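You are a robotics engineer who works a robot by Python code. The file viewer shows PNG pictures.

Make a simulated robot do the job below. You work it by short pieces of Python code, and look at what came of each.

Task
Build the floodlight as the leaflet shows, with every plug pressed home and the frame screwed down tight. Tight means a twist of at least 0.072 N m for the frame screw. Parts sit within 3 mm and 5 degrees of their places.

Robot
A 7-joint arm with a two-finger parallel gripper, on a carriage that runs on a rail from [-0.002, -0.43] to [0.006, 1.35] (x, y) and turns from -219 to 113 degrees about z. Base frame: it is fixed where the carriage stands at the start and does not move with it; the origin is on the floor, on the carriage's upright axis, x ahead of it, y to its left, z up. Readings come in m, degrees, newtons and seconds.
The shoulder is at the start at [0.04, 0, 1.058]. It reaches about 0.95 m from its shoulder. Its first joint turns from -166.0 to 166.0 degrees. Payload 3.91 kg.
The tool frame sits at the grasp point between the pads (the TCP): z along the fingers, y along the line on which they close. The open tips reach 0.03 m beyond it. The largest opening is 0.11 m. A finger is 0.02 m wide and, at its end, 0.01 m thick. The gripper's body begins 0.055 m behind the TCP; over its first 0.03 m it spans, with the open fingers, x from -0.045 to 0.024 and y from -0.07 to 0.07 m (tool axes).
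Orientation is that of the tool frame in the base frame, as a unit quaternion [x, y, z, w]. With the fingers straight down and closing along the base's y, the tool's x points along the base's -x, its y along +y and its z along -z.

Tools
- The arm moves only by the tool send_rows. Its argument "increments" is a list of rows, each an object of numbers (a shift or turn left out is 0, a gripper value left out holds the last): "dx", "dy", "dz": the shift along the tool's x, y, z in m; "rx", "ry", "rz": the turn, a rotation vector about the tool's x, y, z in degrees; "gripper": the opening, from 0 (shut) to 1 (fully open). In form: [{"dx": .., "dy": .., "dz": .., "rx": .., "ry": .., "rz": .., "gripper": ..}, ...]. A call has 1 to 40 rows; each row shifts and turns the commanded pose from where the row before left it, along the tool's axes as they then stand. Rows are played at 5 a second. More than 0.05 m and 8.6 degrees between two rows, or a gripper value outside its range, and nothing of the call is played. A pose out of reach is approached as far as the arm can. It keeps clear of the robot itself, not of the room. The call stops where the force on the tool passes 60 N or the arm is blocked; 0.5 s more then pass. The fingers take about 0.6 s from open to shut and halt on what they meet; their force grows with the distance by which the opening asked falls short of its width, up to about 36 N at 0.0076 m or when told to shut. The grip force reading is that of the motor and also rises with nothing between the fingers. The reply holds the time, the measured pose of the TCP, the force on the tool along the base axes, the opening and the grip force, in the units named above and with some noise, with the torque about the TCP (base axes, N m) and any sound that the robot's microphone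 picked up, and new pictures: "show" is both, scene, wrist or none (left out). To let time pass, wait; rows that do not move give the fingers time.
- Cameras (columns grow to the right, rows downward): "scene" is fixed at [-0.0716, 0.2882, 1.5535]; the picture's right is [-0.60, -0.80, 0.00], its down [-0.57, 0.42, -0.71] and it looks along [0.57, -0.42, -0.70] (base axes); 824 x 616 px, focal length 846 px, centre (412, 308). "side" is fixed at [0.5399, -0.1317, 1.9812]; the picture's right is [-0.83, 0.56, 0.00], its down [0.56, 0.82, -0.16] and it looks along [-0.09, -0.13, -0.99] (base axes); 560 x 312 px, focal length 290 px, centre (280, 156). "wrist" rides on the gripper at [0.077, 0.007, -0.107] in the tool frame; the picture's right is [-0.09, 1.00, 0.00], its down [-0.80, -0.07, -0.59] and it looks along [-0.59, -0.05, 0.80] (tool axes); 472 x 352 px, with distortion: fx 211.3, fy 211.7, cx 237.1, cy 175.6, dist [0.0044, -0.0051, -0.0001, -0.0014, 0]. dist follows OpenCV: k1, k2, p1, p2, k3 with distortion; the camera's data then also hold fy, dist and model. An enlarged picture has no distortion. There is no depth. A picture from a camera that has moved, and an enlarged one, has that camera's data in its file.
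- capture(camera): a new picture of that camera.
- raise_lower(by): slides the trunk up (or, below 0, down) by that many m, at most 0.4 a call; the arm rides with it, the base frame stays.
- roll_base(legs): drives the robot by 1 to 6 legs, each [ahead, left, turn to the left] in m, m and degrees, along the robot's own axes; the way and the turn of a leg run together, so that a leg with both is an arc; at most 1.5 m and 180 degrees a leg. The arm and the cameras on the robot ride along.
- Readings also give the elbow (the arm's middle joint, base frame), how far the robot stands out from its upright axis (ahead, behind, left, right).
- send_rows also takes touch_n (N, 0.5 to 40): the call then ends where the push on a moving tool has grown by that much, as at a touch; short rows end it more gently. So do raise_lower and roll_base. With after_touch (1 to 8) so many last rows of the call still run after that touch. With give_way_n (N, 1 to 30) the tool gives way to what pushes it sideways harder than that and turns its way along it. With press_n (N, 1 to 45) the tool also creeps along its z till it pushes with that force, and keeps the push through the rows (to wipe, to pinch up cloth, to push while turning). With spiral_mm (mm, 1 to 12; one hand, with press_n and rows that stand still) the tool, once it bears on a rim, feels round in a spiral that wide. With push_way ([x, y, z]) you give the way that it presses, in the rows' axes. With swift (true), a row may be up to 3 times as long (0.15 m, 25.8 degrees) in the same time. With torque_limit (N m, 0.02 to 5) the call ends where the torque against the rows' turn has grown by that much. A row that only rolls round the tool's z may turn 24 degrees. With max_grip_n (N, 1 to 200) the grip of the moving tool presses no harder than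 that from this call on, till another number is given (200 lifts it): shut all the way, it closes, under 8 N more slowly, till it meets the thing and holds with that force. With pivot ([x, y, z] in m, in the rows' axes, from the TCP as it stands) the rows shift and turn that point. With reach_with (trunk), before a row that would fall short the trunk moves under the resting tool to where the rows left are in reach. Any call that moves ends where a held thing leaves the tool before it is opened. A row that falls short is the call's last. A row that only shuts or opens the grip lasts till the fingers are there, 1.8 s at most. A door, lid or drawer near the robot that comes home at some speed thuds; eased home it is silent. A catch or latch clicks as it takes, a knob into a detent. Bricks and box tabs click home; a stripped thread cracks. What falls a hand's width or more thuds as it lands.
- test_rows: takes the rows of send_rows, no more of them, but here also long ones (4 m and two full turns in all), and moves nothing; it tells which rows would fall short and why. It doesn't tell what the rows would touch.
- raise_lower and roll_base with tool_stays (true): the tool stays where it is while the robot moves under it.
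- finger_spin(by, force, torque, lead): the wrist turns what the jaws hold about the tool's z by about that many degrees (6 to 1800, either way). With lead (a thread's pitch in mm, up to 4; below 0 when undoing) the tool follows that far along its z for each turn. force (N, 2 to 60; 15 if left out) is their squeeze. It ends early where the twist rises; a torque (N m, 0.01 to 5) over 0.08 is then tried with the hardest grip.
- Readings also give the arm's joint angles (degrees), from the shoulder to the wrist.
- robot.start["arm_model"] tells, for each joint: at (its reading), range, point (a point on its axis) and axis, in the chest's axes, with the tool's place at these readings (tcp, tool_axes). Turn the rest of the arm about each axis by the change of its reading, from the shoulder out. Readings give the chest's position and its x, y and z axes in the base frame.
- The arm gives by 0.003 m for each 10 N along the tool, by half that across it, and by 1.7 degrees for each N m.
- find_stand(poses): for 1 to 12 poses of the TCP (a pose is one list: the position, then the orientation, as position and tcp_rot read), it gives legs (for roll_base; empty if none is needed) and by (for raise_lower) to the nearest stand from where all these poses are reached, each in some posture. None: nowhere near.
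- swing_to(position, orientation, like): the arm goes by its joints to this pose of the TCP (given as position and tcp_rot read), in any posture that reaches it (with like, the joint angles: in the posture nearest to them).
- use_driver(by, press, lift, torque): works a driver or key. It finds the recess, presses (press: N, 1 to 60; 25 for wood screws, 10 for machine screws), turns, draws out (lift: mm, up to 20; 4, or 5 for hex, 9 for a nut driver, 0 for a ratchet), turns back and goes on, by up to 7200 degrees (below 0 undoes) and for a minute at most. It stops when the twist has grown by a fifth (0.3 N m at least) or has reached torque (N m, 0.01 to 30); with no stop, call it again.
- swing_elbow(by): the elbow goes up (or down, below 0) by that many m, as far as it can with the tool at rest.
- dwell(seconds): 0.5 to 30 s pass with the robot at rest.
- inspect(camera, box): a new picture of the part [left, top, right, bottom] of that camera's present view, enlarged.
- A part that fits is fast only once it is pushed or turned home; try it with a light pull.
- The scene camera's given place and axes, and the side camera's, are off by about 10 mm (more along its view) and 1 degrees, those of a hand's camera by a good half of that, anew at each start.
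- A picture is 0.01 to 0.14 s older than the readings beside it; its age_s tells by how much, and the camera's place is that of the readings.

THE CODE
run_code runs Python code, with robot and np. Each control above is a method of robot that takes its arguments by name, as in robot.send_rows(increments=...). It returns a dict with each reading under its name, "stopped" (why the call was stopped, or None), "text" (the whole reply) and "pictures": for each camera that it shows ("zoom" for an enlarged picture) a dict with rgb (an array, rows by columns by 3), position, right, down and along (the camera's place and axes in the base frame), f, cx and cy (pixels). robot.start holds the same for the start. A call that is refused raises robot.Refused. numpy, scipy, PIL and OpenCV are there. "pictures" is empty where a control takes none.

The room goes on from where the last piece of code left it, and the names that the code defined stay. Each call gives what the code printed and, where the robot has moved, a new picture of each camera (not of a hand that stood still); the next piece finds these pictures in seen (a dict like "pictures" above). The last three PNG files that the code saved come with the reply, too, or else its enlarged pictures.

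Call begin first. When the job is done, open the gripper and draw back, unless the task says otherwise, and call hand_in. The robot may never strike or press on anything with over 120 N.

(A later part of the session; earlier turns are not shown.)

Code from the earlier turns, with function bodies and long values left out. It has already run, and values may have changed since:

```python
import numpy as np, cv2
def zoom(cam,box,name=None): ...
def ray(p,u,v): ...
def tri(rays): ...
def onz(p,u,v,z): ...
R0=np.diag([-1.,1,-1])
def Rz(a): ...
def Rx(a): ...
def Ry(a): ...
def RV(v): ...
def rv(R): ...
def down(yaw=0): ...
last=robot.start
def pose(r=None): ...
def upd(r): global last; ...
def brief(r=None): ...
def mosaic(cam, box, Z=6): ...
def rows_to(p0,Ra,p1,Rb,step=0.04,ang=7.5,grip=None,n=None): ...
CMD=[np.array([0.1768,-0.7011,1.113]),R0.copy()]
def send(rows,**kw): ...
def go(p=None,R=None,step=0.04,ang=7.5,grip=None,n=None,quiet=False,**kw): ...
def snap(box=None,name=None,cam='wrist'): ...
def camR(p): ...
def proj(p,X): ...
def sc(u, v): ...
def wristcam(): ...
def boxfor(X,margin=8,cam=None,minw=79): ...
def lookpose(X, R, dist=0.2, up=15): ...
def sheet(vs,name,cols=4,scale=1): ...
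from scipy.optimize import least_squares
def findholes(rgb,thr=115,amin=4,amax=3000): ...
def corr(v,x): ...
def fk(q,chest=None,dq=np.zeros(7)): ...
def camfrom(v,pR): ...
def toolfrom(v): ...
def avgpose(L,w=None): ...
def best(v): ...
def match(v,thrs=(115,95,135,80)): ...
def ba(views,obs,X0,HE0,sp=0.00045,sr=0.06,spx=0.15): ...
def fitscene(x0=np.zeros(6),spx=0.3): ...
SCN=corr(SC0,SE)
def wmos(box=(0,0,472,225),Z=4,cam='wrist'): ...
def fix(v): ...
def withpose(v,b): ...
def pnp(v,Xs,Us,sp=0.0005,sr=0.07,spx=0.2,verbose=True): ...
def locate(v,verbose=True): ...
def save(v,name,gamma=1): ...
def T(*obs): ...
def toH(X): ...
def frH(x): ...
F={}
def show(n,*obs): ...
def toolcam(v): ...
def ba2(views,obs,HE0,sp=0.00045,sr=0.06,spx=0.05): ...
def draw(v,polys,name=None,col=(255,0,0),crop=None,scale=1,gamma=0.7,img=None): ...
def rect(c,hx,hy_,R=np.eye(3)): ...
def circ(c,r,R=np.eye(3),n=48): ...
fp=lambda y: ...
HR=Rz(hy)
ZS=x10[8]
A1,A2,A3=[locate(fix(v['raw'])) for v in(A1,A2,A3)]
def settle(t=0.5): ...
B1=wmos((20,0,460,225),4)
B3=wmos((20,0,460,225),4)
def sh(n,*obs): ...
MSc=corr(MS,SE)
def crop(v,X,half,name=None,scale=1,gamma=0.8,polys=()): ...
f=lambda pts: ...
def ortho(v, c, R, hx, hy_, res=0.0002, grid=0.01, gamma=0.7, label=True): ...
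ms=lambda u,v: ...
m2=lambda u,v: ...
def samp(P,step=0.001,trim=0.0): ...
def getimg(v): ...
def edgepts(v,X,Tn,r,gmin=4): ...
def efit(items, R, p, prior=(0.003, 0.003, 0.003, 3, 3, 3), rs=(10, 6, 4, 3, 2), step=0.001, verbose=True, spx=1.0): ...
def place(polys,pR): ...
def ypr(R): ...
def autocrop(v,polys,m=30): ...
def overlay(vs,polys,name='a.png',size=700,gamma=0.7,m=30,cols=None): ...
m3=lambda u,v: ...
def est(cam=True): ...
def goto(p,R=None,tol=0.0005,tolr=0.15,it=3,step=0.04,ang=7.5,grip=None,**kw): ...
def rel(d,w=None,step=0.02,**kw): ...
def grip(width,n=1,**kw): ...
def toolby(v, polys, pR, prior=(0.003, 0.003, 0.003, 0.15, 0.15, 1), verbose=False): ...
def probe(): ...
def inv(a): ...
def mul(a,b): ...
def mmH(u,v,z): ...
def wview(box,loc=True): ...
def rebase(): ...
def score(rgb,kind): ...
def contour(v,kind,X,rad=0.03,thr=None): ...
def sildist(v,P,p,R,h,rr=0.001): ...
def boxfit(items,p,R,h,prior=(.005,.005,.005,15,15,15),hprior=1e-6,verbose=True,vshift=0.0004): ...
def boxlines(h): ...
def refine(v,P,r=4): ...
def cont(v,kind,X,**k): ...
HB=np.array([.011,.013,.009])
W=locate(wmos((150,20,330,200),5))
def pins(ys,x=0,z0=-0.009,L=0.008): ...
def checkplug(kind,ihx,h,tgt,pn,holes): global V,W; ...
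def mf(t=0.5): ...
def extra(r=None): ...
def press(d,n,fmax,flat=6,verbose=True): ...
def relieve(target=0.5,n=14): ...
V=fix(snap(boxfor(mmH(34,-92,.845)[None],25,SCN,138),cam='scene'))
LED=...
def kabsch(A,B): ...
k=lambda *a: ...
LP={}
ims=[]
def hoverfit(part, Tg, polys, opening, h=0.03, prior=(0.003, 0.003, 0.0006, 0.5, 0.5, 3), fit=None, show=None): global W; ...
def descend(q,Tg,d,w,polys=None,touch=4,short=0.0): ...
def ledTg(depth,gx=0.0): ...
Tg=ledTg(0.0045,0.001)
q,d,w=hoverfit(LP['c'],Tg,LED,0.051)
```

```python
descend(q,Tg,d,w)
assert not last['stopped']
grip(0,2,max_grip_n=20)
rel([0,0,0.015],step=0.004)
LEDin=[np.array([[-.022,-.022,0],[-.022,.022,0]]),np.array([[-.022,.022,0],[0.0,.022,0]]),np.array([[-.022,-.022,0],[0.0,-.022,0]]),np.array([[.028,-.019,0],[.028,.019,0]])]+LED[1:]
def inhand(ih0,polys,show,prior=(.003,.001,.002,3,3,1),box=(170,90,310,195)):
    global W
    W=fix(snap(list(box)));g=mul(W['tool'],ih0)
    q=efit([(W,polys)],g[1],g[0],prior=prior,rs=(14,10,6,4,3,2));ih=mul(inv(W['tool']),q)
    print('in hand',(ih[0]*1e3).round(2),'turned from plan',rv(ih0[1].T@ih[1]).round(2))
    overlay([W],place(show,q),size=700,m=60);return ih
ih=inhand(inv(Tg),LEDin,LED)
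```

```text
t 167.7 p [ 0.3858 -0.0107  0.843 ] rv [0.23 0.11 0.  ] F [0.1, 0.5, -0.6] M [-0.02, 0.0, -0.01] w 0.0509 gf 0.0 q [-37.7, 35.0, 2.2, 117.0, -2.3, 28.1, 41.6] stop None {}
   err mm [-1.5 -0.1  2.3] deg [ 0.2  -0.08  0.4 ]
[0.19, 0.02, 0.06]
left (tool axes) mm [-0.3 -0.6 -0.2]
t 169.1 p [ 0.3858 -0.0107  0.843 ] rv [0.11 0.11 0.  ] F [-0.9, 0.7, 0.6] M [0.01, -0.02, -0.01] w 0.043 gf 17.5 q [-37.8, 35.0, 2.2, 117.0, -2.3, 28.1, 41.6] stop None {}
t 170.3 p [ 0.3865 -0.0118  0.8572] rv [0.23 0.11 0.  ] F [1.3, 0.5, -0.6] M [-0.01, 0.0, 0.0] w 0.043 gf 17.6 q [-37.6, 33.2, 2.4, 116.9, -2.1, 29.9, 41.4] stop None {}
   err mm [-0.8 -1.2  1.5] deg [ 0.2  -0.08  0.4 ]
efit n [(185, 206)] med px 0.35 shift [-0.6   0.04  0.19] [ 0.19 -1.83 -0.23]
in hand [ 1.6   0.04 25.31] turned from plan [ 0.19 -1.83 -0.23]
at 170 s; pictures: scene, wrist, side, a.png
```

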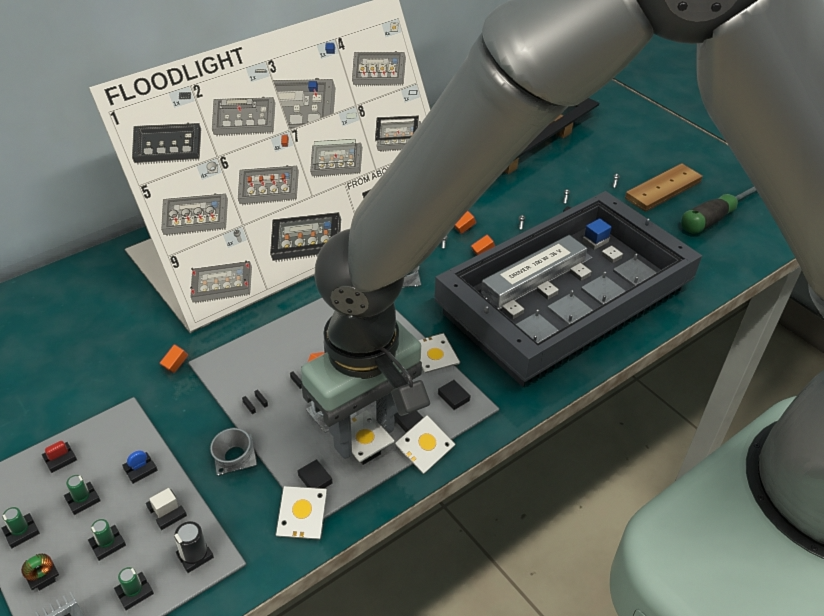

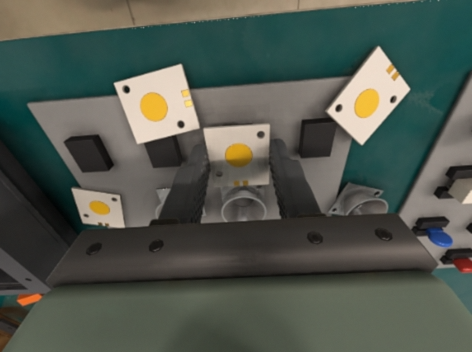

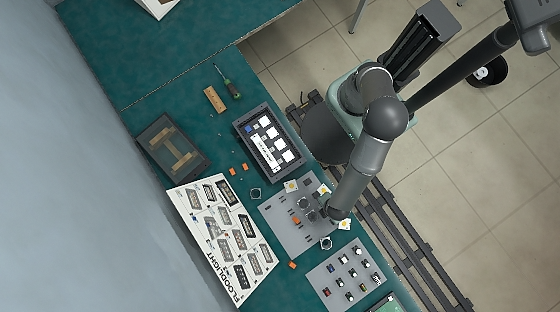

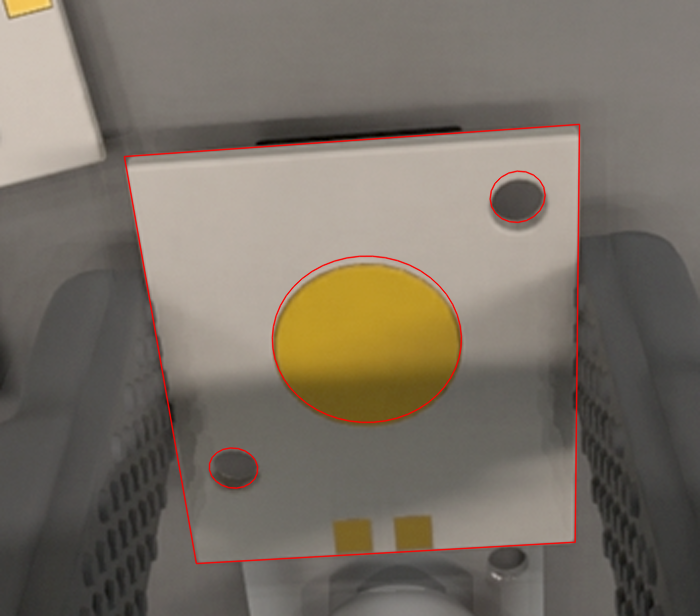

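```python
def arc(c,r,a0,a1,n=10):
    t=np.radians(np.linspace(a0,a1,n+1));return np.c_[r*np.cos(t),r*np.sin(t),0*t]+np.array(c)
LEDin=[np.array([[-.022,-.021,-.0028],[-.022,.021,-.0028]]),np.array([[-.021,.022,0],[-0.006,.022,0]]),np.array([[-.021,-.022,0],[-0.006,-.022,0]]),np.array([[.028,-.019,0],[.028,.019,0]]),LED[1],arc([.015,-.016,0],.0027,110,250),arc([-.015,.016,0],.0027,110,250)]
ih=inhand(inv(Tg),LEDin,LED,prior=(.003,.001,.002,1,1,1))
def carry(p,R,z=0.95,step=0.03):
    if CMD[0][2]<z: go(np.r_[CMD[0][:2],z],step=0.02,quiet=True)
    go(np.r_[p[:2],z],R,step=step,quiet=True)
def align(ih,tgt,dz,step=0.012,tol=0.0004,it=3,box=(120,40,360,219)):
    # bring the held part dz above its place, by the sockets seen in the hand picture
    global W
    t=mul((tgt[0]+[0,0,dz],tgt[1]),inv(ih))
    for i in range(it+1):
        settle();W=locate(fix(snap(list(box))),verbose=False);e=t[0]-W['tool'][0];w=rv(t[1]@W['tool'][1].T)
        g=mul(W['tool'],ih);ep=tgt[0]+[0,0,dz]-g[0]
        print('  part off mm',(-ep*1e3).round(2),'deg',(-w).round(2))
        if i==it or (np.abs(ep[:2]).max()<tol and abs(ep[2])<0.001 and abs(w[2])<0.4 and np.abs(w[:2]).max()<0.6): break
        r=rel(e,w if np.abs(w).max()>0.25 else None,step=step,quiet=True,**({'touch_n':4} if np.linalg.norm(e)>0.004 else {}))
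        if r['stopped']: print('STOP',r['stopped']);break
    return g
ZPAD=0.8333
def ledplace(c): return (mmH(-40,c,ZPAD+0.003),HR)
def ledpins(c): return [mmH(-25,c-16,.8423)[None],mmH(-55,c+16,.8423)[None]]
c=-29;tgt=ledplace(c);t=mul(tgt,inv(ih))
carry(t[0],t[1]);go(t[0]+[0,0,0.04],quiet=True)
g=align(ih,tgt,0.012)
V=fix(snap(boxfor(tgt[0][None],25,SCN,138),cam='scene'))
overlay([W,V],place(LED,g)+ledpins(c),'b.png',size=700,m=60)
```

```text
efit n [(169, 170)] med px 0.26 shift [ 0.37  0.04 -0.19] [ 0.15  0.02 -0.24]
in hand [ 0.63  0.04 25.69] turned from plan [ 0.15  0.02 -0.24]
no sockets
  part off mm [-2.51  1.15 29.93] deg [ 0.18 -0.13  0.08]
  part off mm [ 4.21  0.5  -0.48] deg [ 0.17 -0.18  0.04]
  part off mm [-0.86  0.46 -1.29] deg [ 0.18 -0.18  0.06]
no sockets
  part off mm [-0.99 -0.66  0.42] deg [ 0.15 -0.18  0.01]
at 180 s; pictures: scene, wrist, side, a.png, b.png
```

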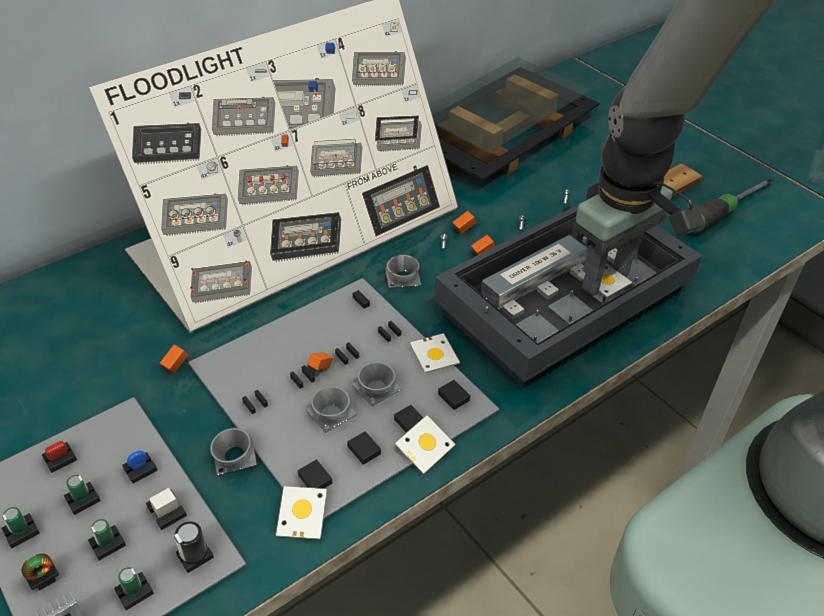

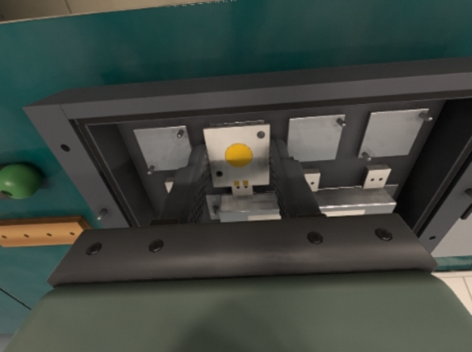

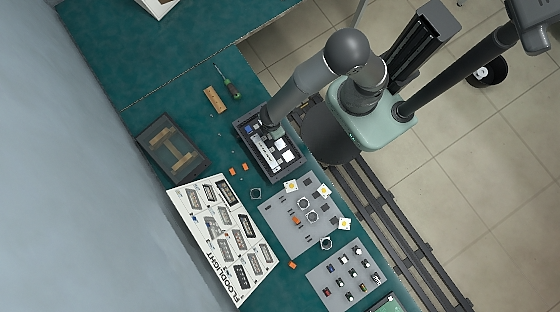

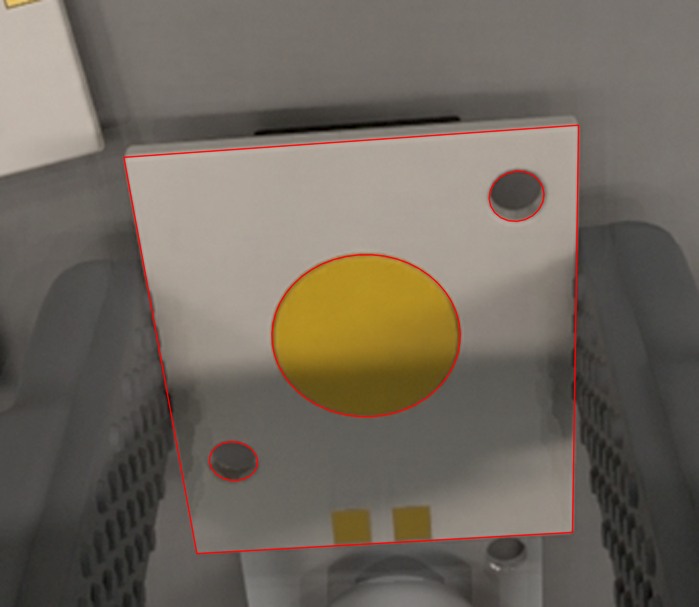

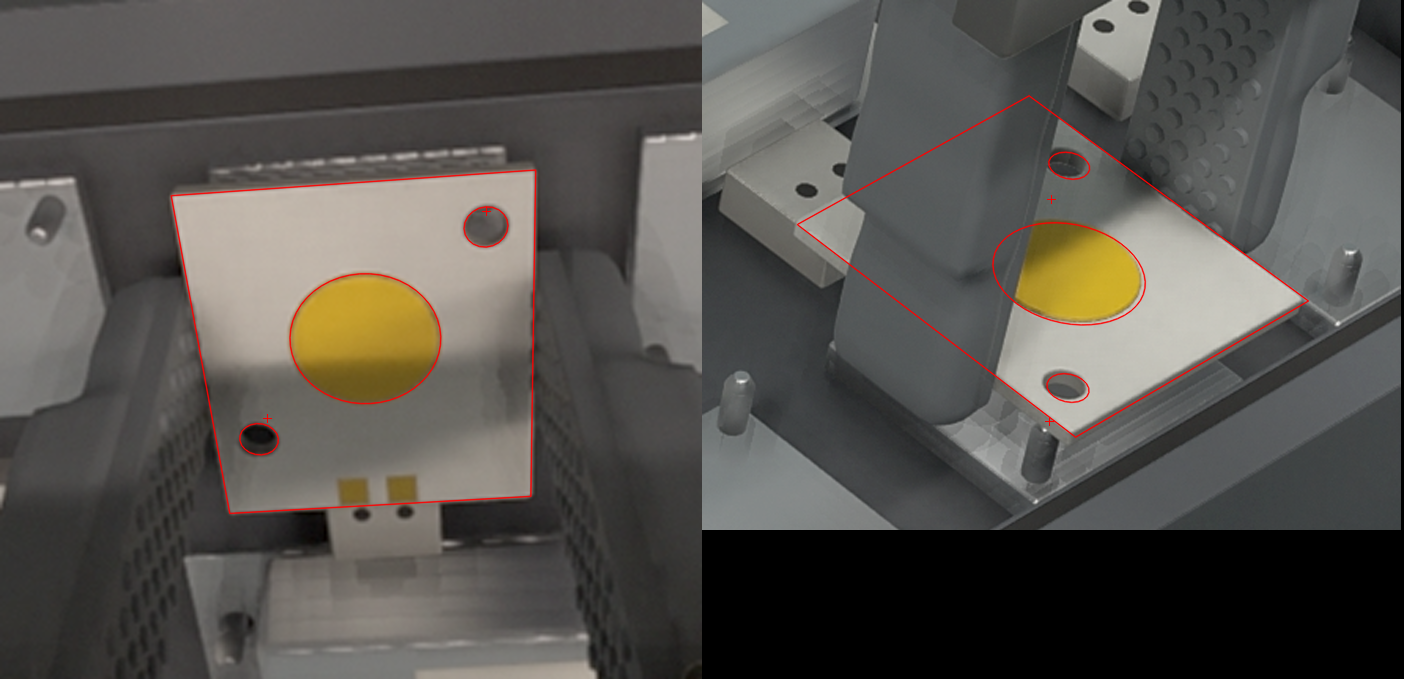

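```python
def Hrect(u,v,z,hu,hv): return rect(mmH(u,v,z),hu*1e-3,hv*1e-3,HR)
def Hcirc(u,v,z,r,n=16): return circ(mmH(u,v,z),r*1e-3,HR,n)
def pfit(views,model,x0,scale,rs=(6,4,3,2),step=0.002):
    x=np.array(x0,float)
    def S(x):
        a=[samp(P,step,0.001) for P in model(x)] if S.n is None else None
        return a
    P0=model(x);ts=[]
    for P in P0:
        for i,(a,b) in enumerate(zip(P[:-1],P[1:])):
            n=max(1,int(np.linalg.norm(b-a)/step));ts+= [(len(ts_),i,(j+.5)/n) for j in range(n) for ts_ in [P0[:[id(q) for q in P0].index(id(P))]]]
    def pts(x):
        M=model(x);X=np.array([M[k][i]*(1-t)+M[k][i+1]*t for k,i,t in ts]);Tn=np.array([M[k][i+1]-M[k][i] for k,i,t in ts]);return X,Tn/np.linalg.norm(Tn,axis=1)[:,None]
    for r in rs:
        X,Tn=pts(x);E=[edgepts(v,X,Tn,r) for v in views]
        def res(x):
            X=pts(x)[0];return np.concatenate([((proj(v,X[ok])-u[ok])*n[ok]).sum(1) for v,(u,n,ok) in zip(views,E) if ok.any()])
        x=least_squares(res,x,x_scale=scale,loss='cauchy',f_scale=0.6).x
    print(x.round(2),'med',np.median(abs(res(x))).round(2));return x
AV=[A1,A2,A3,MSc]
xp=pfit(AV,lambda x:[Hrect(x[0],c,x[1]*1e-3,x[2],x[3]) for c in(-87,-29,29,87)],[-40,833.3,18.8,19.8],[1]*4)
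xs=pfit(AV,lambda x:[Hrect(x[0],c,x[1]*1e-3,x[2],x[3]) for c in(-87,-29,29,87)],[0,836,9.8,8.5],[1]*4)
xh=pfit(AV,lambda x:[Hcirc(x[0]+a*x[2],b*x[3],x[1]*1e-3,x[4]) for a in(-1,1) for b in(-1,1)],[-6,861.5,56,138,2.2],[1]*5)
xo=pfit(AV,lambda x:[Hrect(x[0],0,x[1]*1e-3,x[2],x[3])],[-6,861.3,82.5,148],[1]*4,step=0.004)
xi=pfit(AV,lambda x:[Hrect(x[0],0,x[1]*1e-3,x[2],x[3])],[-6,861.3,74,126.5],[1]*4,step=0.004,rs=(3,2))
xl=pfit(AV,lambda x:[Hrect(x[0],0,x[1]*1e-3,x[2],x[3])],[-6,856.2,68,121],[1]*4,step=0.004,rs=(3,2))
PADS={c:Hrect(xp[0],c,xp[1]*1e-3,xp[2],xp[3]) for c in(-87,-29,29,87)}
SOCK={c:[Hrect(xs[0],c,xs[1]*1e-3,xs[2],xs[3]),Hcirc(0,c-3.5,ZS,1.5,12),Hcirc(0,c+3.5,ZS,1.5,12)] for c in(-87,-29,29,87)}
SCR=[Hcirc(xh[0]+a*xh[2],b*xh[3],xh[1]*1e-3,xh[4]) for a in(-1,1) for b in(-1,1)]
RIMS=[Hrect(x[0],0,x[1]*1e-3,x[2],x[3]) for x in(xo,xi,xl)]
draw(A2,list(PADS.values())+sum(SOCK.values(),[])+SCR+RIMS,'a.png');
```

```text
[-39.98 832.65  18.7   19.76] med 0.34
[ -0.   835.66   9.98   8.97] med 0.18
[ -6.02 861.91  55.92 137.88   2.68] med 0.24
[ -5.98 861.68  82.83 147.94] med 0.29
[ -6.07 861.81  73.97 125.94] med 0.34
[ -5.71 856.71  68.22 120.62] med 0.33
at 180 s; pictures: a.png
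```

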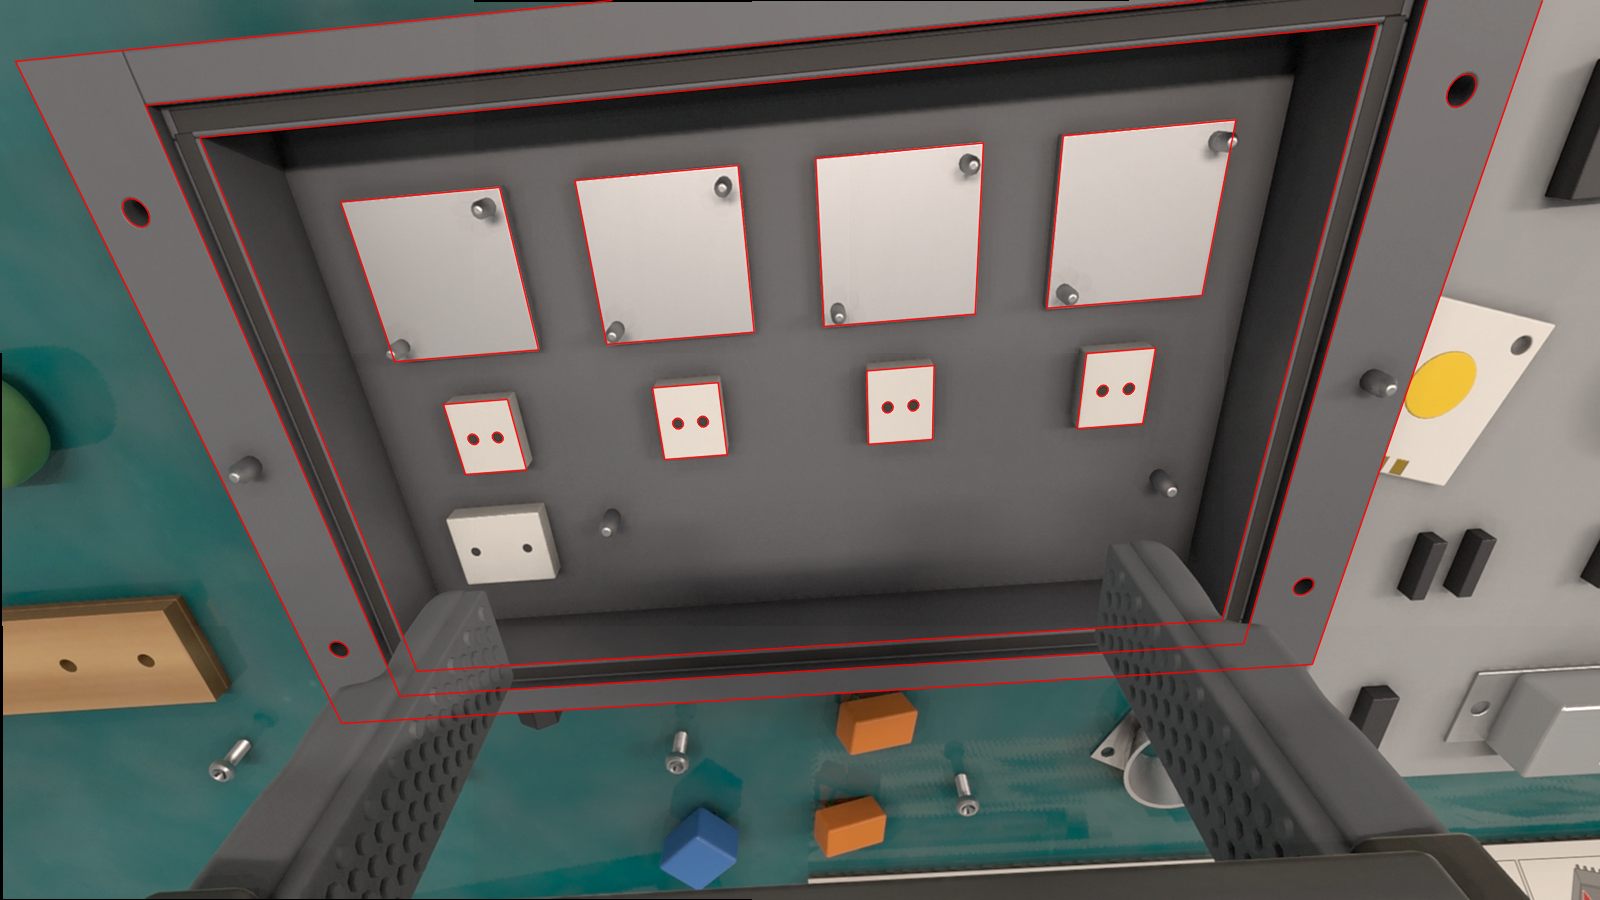

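```python
def gripboxes(t,w):
    B=[]
    for s_ in(-1,1):
        B.append((np.array([0,s_*(w/2+0.005),0.015]),np.array([.0108,.0055,.0155])));B.append((np.array([0,s_*(w/2+0.008),-0.025]),np.array([.0115,.0085,.027])))
    B.append((np.array([-0.005,0,-0.09]),np.array([.036,.072,.040])))
    B.append((np.array([0,0,-0.2]),np.array([.05,.05,.07])))
    return [(t[0]+t[1]@c,t[1],h) for c,h in B]
def Hbox(u0,u1,v0,v1,z0,z1): return (mmH((u0+u1)/2,(v0+v1)/2,(z0+z1)/2),HR,np.array([(u1-u0)/2e3,(v1-v0)/2e3,(z1-z0)/2]))
STATIC=[Hbox(-88.5,-80.3,-147.5,147.5,.82,.8613),Hbox(68.3,76.5,-147.5,147.5,.82,.8613),Hbox(-88.5,76.5,126.3,147.5,.82,.8613),Hbox(-88.5,76.5,-147.5,-126.3,.82,.8613),
 Hbox(-88,-74.3,-147,147,.82,.8563),Hbox(62.7,76,-147,147,.82,.8563),Hbox(-88,76,121,147,.82,.8563),Hbox(-88,76,-147,-121,.82,.8563),Hbox(12,46,-51,100,.827,.853),Hbox(23,45,-105,-79,.836,.854)]
def visible(v,X,boxes,eps=0.001):
    o=np.array(v['position']);ok=np.ones(len(X),bool)
    for c,R,h in boxes:
        a=(o-c)@R;d=(X-o)@R;L=np.linalg.norm(d,axis=1);d=np.where(abs(d)<1e-12,1e-12,d)
        t1=(-h-a)/d;t2=(h-a)/d;tn=np.minimum(t1,t2).max(1);tf=np.maximum(t1,t2).min(1)
        ok&=~((tn<tf)&(tf>0)&(tn<1-eps/L))
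    return ok
def sampall(polys,step=0.0015):
    a=[samp(P,step,0.0008) for P in polys];return np.vstack([x[0] for x in a]),np.vstack([x[1] for x in a])
MARKS={'rim':RIMS[:2]+SCR+SCR,'pads':list(PADS.values()),'sock':sum(SOCK.values(),[])}
def joint(W,V=None,ih=None,polys=None,heldbox=None,sp=0.0006,sr=0.08,verbose=True,rs=(6,4,3,2),t0=None):
    b=t0 or best(W['raw']);x=np.zeros(6);ps=lambda x:(b[0]+x[:3],RV(x[3:])@b[1])
    gb=gripboxes(b,last['grip_width']);occ=STATIC+gb
    hb=[]
    if heldbox is not None:
        g=mul(b,ih);hb=[(g[0]+g[1]@heldbox[0],g[1],heldbox[1]+0.0015)]
    X,Tn=sampall(sum(MARKS.values(),[]));w0=withpose(W,b);k=visible(w0,X,occ+hb)&(((X-w0['position'])@w0['along'])>0.02);X,Tn=X[k],Tn[k]
    if V is not None:
        Y,Ty=sampall(polys,0.001);g=mul(b,ih);k=visible(V,Y@g[1].T+g[0],occ);Y,Ty=Y[k],Ty[k]
    for r in rs:
        t=ps(x);E=edgepts(withpose(W,t),X,Tn,r)
        if V is not None: g=mul(t,ih);E2=edgepts(V,Y@g[1].T+g[0],Ty@g[1].T,r+1)
        def res(x):
            t=ps(x);u,n,ok=E;o=[((proj(withpose(W,t),X[ok])-u[ok])*n[ok]).sum(1)]
            if V is not None:
                g=mul(t,ih);u,n,ok=E2;o.append(0.5*((proj(V,Y[ok]@g[1].T+g[0])-u[ok])*n[ok]).sum(1))
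            return np.concatenate(o)
        w=np.ones(len(res(x)))
        for it in range(3):
            x=least_squares(lambda x:np.r_[res(x)*w,3*x[:3]/sp,3*x[3:]/sr],x,x_scale=[1e-3]*3+[.1]*3).x
            w=1/np.sqrt(1+(res(x)/max(0.6,r/4))**2)
    if verbose: print('  joint n',int(E[2].sum()),None if V is None else int(E2[2].sum()),'med',np.median(abs(res(x))).round(2),'dev',(x[:3]*1e3).round(2),x[3:].round(2))
    return withpose(W,ps(x))
def align(ih,tgt,dz,polys=None,heldbox=None,step=0.012,tol=0.0004,it=3,box=(90,0,390,224),marks=(),show=None):
    global W,V
    t=mul((tgt[0]+[0,0,dz],tgt[1]),inv(ih))
    for i in range(it+1):
        settle();W=fix(snap(list(box)));g=mul(W['tool'],ih)
        V=fix(snap(boxfor(g[0][None],25,SCN,138),cam='scene'))
        W=joint(W,V if polys else None,ih,polys,heldbox);e=t[0]-W['tool'][0];w=rv(t[1]@W['tool'][1].T)
        g=mul(W['tool'],ih);ep=tgt[0]+[0,0,dz]-g[0]
        print('  part off mm',(-ep*1e3).round(2),'deg',(-w).round(2))
        if i==it or (np.abs(ep[:2]).max()<tol and abs(ep[2])<0.001 and abs(w[2])<0.4 and np.abs(w[:2]).max()<0.6): break
        turn=np.abs(w).max()>0.3
        r=rel(e if turn else ep,w if turn else None,step=step,quiet=True)
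        if r['stopped']: print('STOP',r['stopped']);break
    if show or polys: overlay([W,V],place(show or polys,g)+list(marks),'b.png',size=700,m=60)
    return g
LEDbox=(np.array([.003,0,-.0015]),np.array([.025,.022,.0015]))
LEDsc=[np.array([[.028,.021,0],[.028,-.022,0],[-.021,-.022,0]]),np.array([[-.022,-.021,-.0028],[-.022,.022,-.0028],[.027,.022,-.0028]]),LED[1],LED[2],LED[3]]
g=align(ih,tgt,0.011,LEDsc,LEDbox,marks=ledpins(c),show=LED)
```

```text
joint n 523 135 med 0.28 dev [0.52 0.52 0.48] [0.02 0.   0.01]
  part off mm [-0.49 -0.13  1.85] deg [ 0.17 -0.18  0.02]
  joint n 520 136 med 0.28 dev [-0.1   0.6   0.68] [ 0.03  0.   -0.  ]
  part off mm [-0.47 -0.18 -0.32] deg [ 0.22 -0.17  0.05]
  joint n 543 127 med 0.3 dev [-0.21  0.81  0.56] [ 0.04 -0.01 -0.02]
  part off mm [ 0.93  0.06 -0.35] deg [ 0.2  -0.17  0.06]
  joint n 523 132 med 0.27 dev [0.15 0.68 0.42] [0.02 0.   0.02]
  part off mm [-0.51 -0.13  0.63] deg [ 0.19 -0.18  0.02]
at 184 s; pictures: scene, wrist, side, b.png
```

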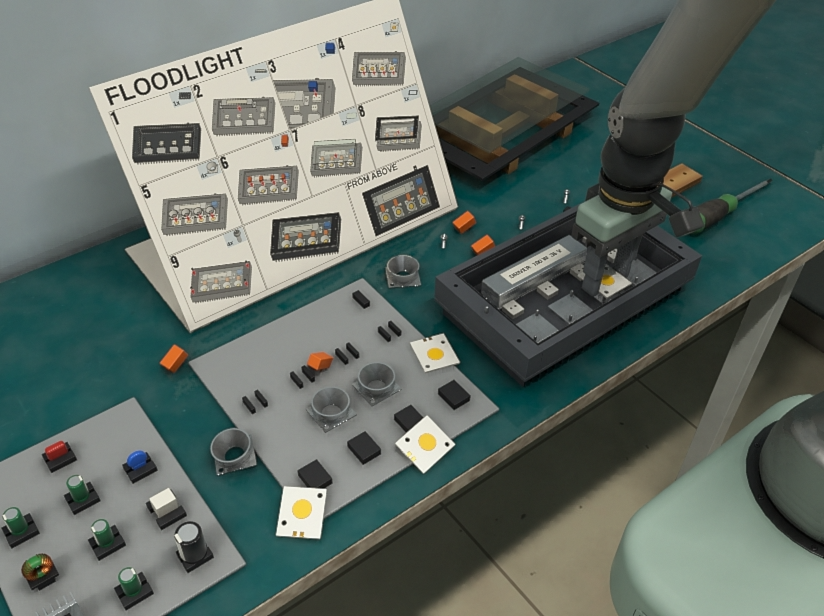

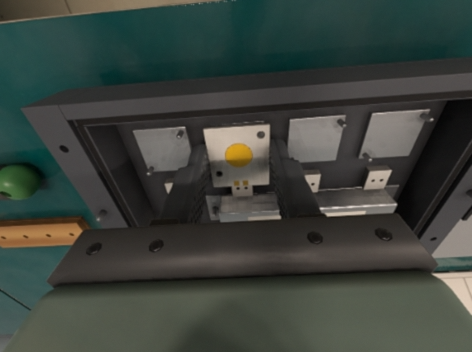

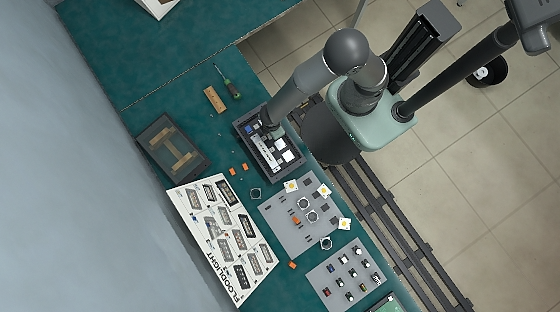

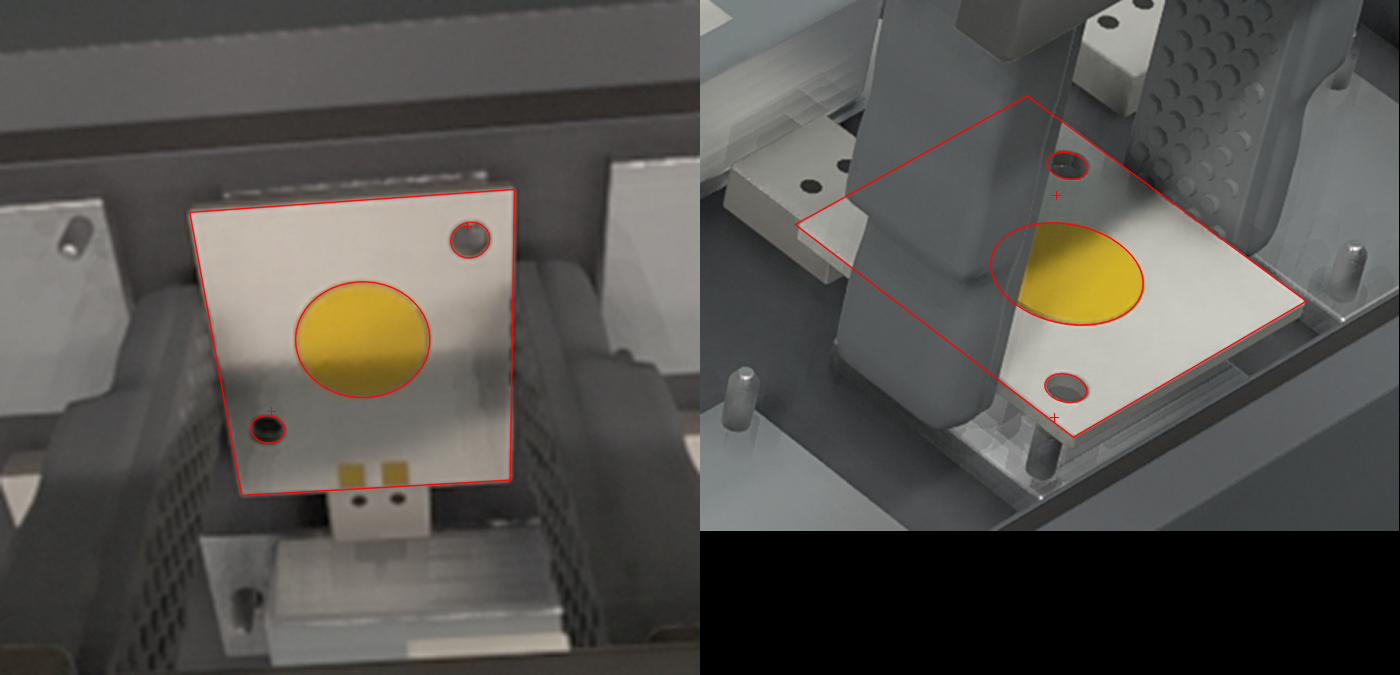

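```python
press([0,0,-0.0015],10,2.5,4)
g=align(ih,tgt,0.0,LEDsc,LEDbox,it=0,marks=ledpins(c),show=LED)
```

```text
0 [ 393.9 -381.3  871.1] [-0.  -0.2 -0.3] [0.02, -0.01, 0.0] 
1 [ 394.1 -381.   870.2] [ 0.3 -0.3 -1. ] [0.01, 0.0, -0.02] 
2 [ 394.1 -381.   868.6] [ 0.2 -0.3 -0.2] [0.0, -0.03, 0.0] 
3 [ 394.3 -381.4  867.3] [ 0.3 -0.3  0.1] [0.02, 0.0, 0.04] 
4 [ 394.  -381.2  865.6] [ 0.2  0.4 -0.3] [-0.02, -0.02, 0.04] 
5 [ 394.2 -381.2  864.1] [ 0.3 -0.1 -0.3] [0.02, 0.01, 0.01] 
6 [ 394.9 -381.3  862.6] [-0.2  0.1 -0.1] [-0.01, 0.0, -0.01] 
7 [ 394.5 -380.9  860.9] [ 0.3  0.1 -0.3] [0.0, 0.0, 0.01] 
8 [ 394.4 -381.1  860.9] [0.2 0.2 3. ] [-0.04, 0.08, 0.02] 
  joint n 418 90 med 0.25 dev [-0.24  0.47  0.59] [0.02 0.   0.02]
  part off mm [-0.4  -0.31 -0.81] deg [ 0.09 -0.12 -0.01]
at 193 s; pictures: scene, wrist, side, b.png
```

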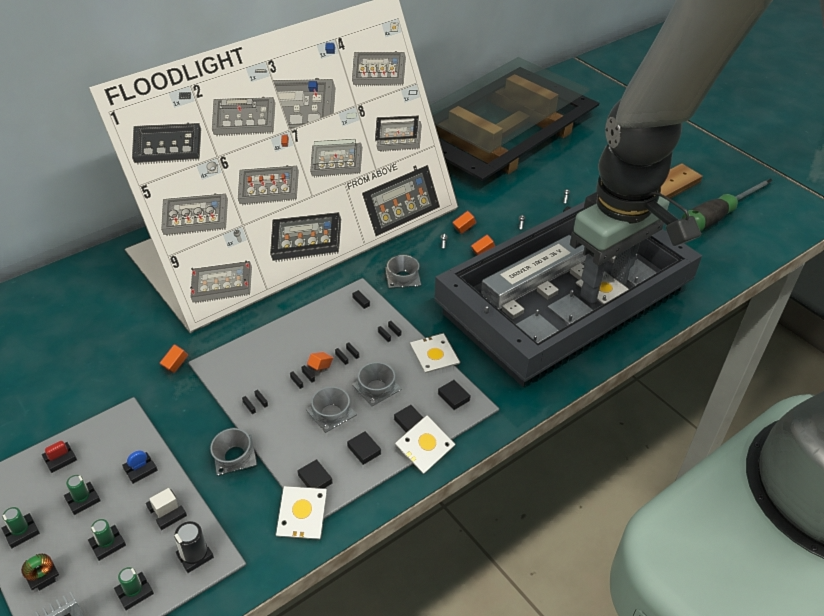

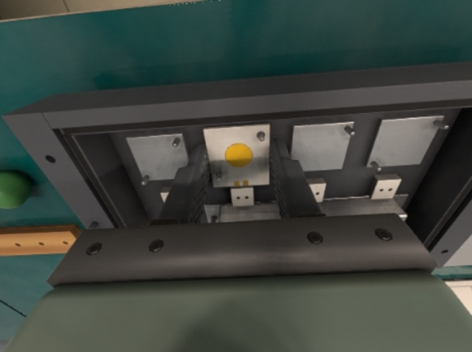

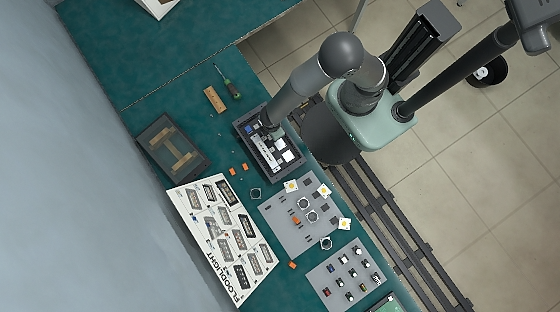

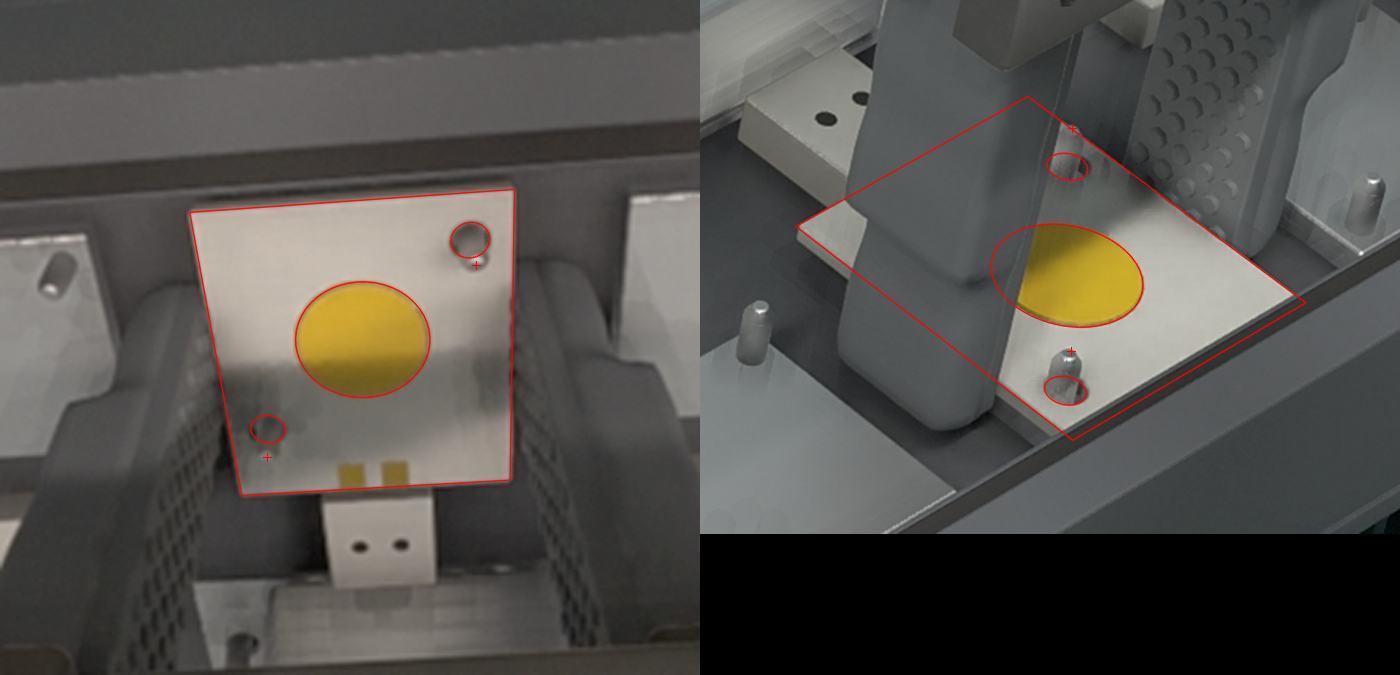

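```python
ZPAD=0.8327
rel([0,0,0.0007],quiet=True);grip(0.0462,2)
rel([0,0,0.012],step=0.003,quiet=True);print(mf());rel([0,0,0.04],step=0.01,quiet=True)
MARKS['pads']=[PADS[k] for k in(-87,29,87)]
def checkled(c):
    settle();W=joint(fix(snap([90,0,390,224])));tg=ledplace(c)
    W2=withpose(fix(snap(boxfor(np.vstack(place(LED,tg)),8))),W['tool'])
    q=efit([(W2,LEDin)],tg[1],tg[0],prior=(.002,.002,.002,2,2,2));print('board at',(toH(q[0])*1e3).round(1),ypr(HR.T@q[1]))
    overlay([W2],place(LED,q),'c.png',size=400)
checkled(-29)
LP['a']=(np.r_[LP['a'][0][:2],0.8078],Rz(-16.35))
carry(LP['a'][0],down(-16));rebase()
Tg=ledTg(0.0026,0.001)
q,d,w=hoverfit(LP['a'],Tg,LEDin,0.049,h=0.025,show=LED)
```

```text
t 194.1 p [ 0.3951 -0.3818  0.8596] rv [-0.11 -0.11  0.  ] F [-0.9, -0.1, 0.2] M [-0.02, -0.01, 0.01] w 0.0462 gf 0.1 q [5.6, 25.6, -8.3, 133.1, 9.5, 21.7, -21.9] stop None {}
[-0.1  -0.1   0.16]
  joint n 831 None med 0.19 dev [1.07 0.46 0.32] [ 0.02 -0.02 -0.  ]
efit n [(155, 170)] med px 0.29 shift [ 0.47 -0.16 -1.07] [0.04 2.08 0.12]
board at [-39.5 -29.2 834.6] [0.13 2.08 0.04]
t 203.2 p [ 0.4512 -0.1575  0.8602] rv [  0.11   0.   -16.55] F [-0.7, -1.1, -0.2] M [-0.01, -0.04, 0.0] w 0.0492 gf 0.1 q [-23.0, 31.5, -4.8, 120.1, 5.4, 28.6, 30.8] stop None {}
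   its 0 err mm [-0.6  0.1 -0.4] deg [ 0.08  0.02 -0.26] cmd off [ 0.  0. -0.]
efit n [(169, 170)] med px 0.41 shift [ 0.19 -0.84 -0.7 ] [0.02 0.31 0.26]
part [ 0.4501 -0.1583  0.8071] [-16.09   0.31   0.02] to go (tool axes) mm [-0.8 -1.  24.9] deg [-0.    0.3   0.53]
at 203 s; pictures: scene, wrist, side, c.png, a.png
```

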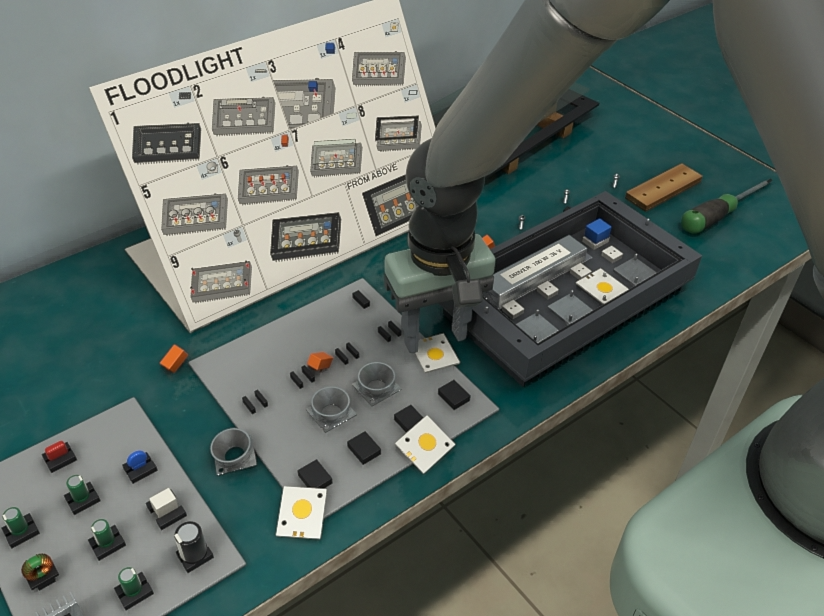

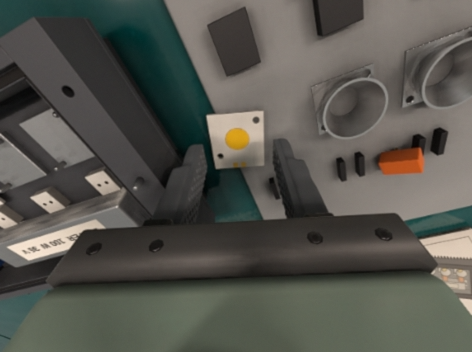

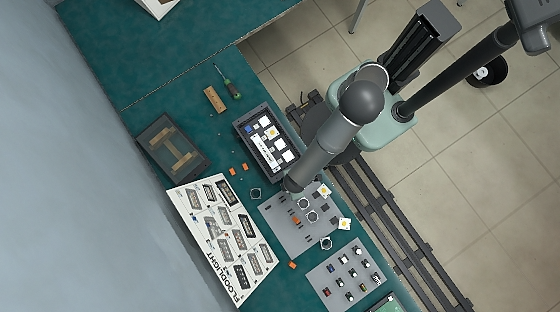

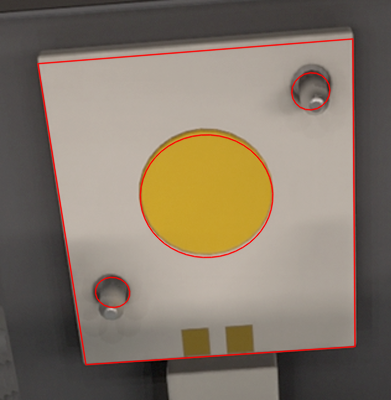

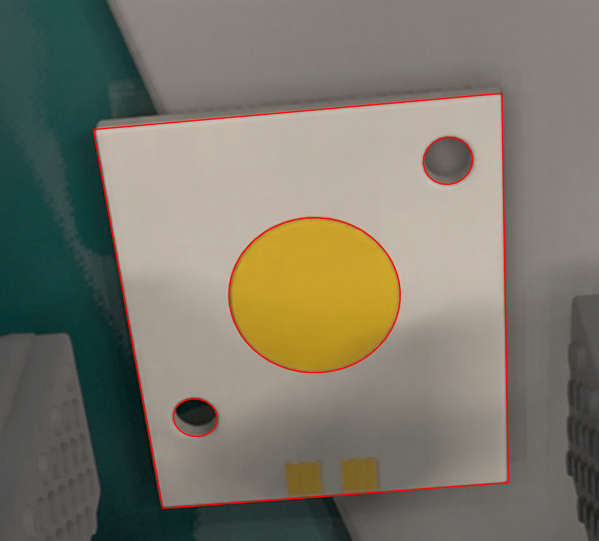

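```python
descend(q,Tg,d,w,short=0.002)
assert not last['stopped']
press([0,0,-0.0007],8,1.2,3)
rel([0,0,0.0007],quiet=True);print(mf())
grip(0,2,max_grip_n=20)
rel([0,0,0.015],step=0.004)
ih=inhand(inv(Tg),LEDin,LED,prior=(.003,.001,.002,1,1,1))
```

```text
t 204.9 p [ 0.4511 -0.1583  0.8353] rv [  0.11   0.11 -16.1 ] F [-0.8, -0.2, 0.3] M [-0.01, -0.04, -0.06] w 0.0492 gf 0.2 q [-22.4, 34.6, -4.1, 120.0, 5.7, 25.6, 30.0] stop None {}
   err mm [-0.5  0.6 -2. ] deg [ 0.13 -0.21 -0.28]
[0.19, -0.02, 0.25]
left (tool axes) mm [-0.6 -0.9  1.7]
0 [ 450.5 -158.2  835.7] [ 0.2  0.1 -0.2] [-0.01, 0.02, 0.01] 
1 [ 450.3 -158.3  835.7] [ 0.1  0.2 -0.2] [-0.01, -0.01, 0.03] 
2 [ 451.  -158.9  835.1] [-0.1 -0.4  0.7] [-0.03, -0.02, -0.01] 
3 [ 450.3 -158.9  834.9] [-0.3 -0.2  3.2] [0.06, 0.0, 0.02] 
[-0.5  -0.19 -0.17]
t 210.7 p [ 0.45   -0.1566  0.8358] rv [ -0.23   0.23 -16.32] F [0.2, -0.6, 3.2] M [-0.02, 0.04, -0.02] w 0.0432 gf 16.7 q [-22.7, 34.8, -4.4, 119.9, 5.5, 25.8, 30.3] stop None {}
t 212.0 p [ 0.4525 -0.1587  0.8489] rv [ -0.23   0.23 -16.21] F [0.1, 0.8, -0.7] M [0.01, 0.04, 0.01] w 0.0432 gf 17.1 q [-22.9, 33.0, -4.7, 119.9, 5.3, 27.7, 30.4] stop None {}
   err mm [ 0.9  0.2 -1.3] deg [-0.19 -0.04 -0.39]
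efit n [(170, 170)] med px 0.24 shift [ 2.03  0.01 -0.85] [ 0.11 -0.05 -0.03]
in hand [-1.03  0.01 28.25] turned from plan [ 0.11 -0.05 -0.03]
at 212 s; pictures: scene, wrist, side, a.png
```

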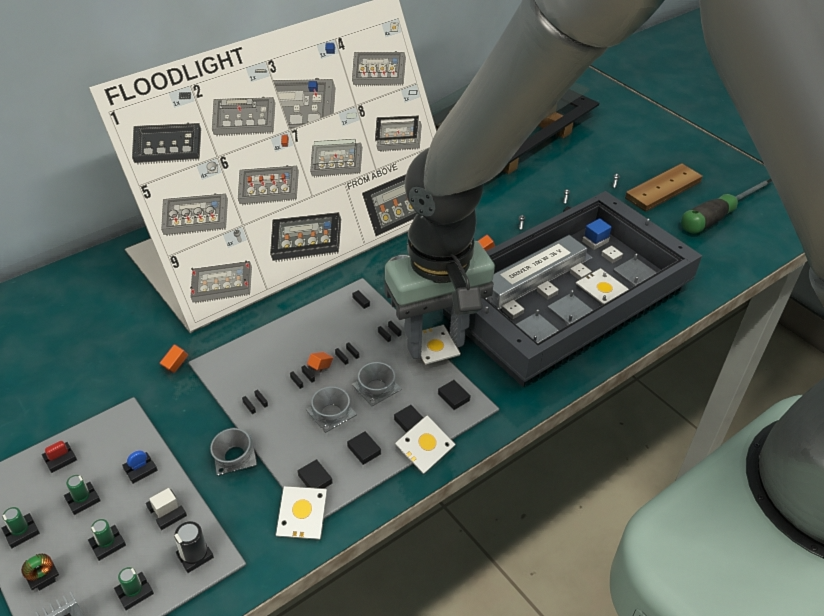

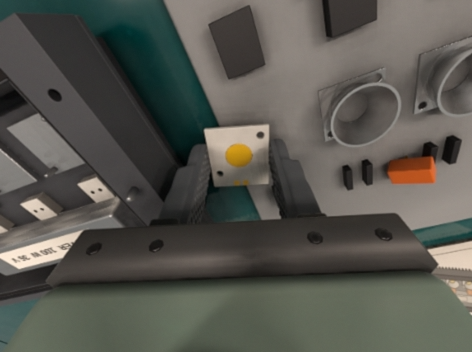

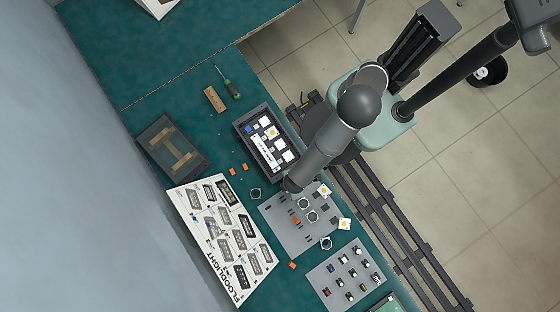

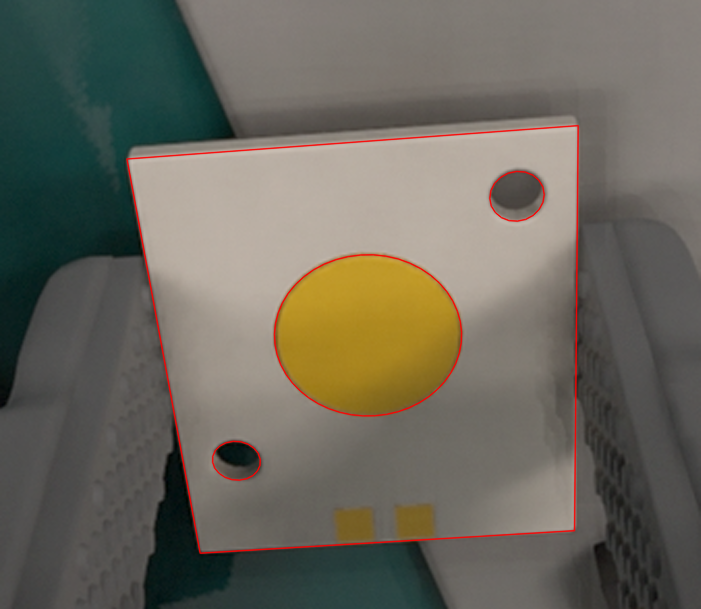

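```python
c=-87;tgt=ledplace(c);t=mul(tgt,inv(ih))
carry(t[0],t[1]);go(t[0]+[0,0.001,0.045],step=0.02,quiet=True)
g=align(ih,(tgt[0]+[0,0.0007,0],tgt[1]),0.035,LEDsc,LEDbox,tol=0.0007,it=2,marks=ledpins(c),show=LED)
f=press([0,0,-0.004],6,2,3)
g=align(ih,tgt,0.011,LEDsc,LEDbox,tol=0.0007,it=2,marks=ledpins(c),show=LED)
```

```text
joint n 519 130 med 0.2 dev [0.25 0.73 0.21] [ 0.03 -0.01 -0.02]
  part off mm [-1.8   2.52  9.46] deg [ 0.14 -0.11 -0.28]
  joint n 487 129 med 0.19 dev [0.22 0.49 0.28] [ 0.02 -0.   -0.01]
  part off mm [-0.73 -0.18 -0.32] deg [ 0.13 -0.1  -0.31]
  joint n 488 130 med 0.2 dev [0.25 0.69 0.46] [ 0.03 -0.01 -0.01]
  part off mm [ 0.37  0.31 -0.36] deg [-0.16  0.17  0.13]
0 [ 393.3 -438.   895.4] [-0.4  0.1 -0.1] [-0.01, 0.04, -0.02] 
1 [ 393.5 -437.8  891.8] [-0.2  0.1  0. ] [-0.03, 0.0, 0.01] 
2 [ 393.1 -437.5  887.5] [-0.   0.1 -0.2] [0.0, 0.0, 0.02] 
3 [ 393.4 -437.5  883.7] [-0.4 -0.  -0.2] [-0.03, 0.03, 0.01] 
4 [ 393.7 -438.1  878.9] [-0.4 -0.  -0.2] [-0.03, 0.01, 0.02] 
5 [ 393.  -438.6  875. ] [-0.1 -0.2 -0.2] [-0.04, -0.02, 0.06] 
  joint n 412 122 med 0.22 dev [0.45 0.59 0.36] [ 0.01  0.   -0.  ]
  part off mm [0.34 0.4  0.46] deg [-0.17  0.14  0.11]
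at 226 s; pictures: scene, wrist, side, b.png
```

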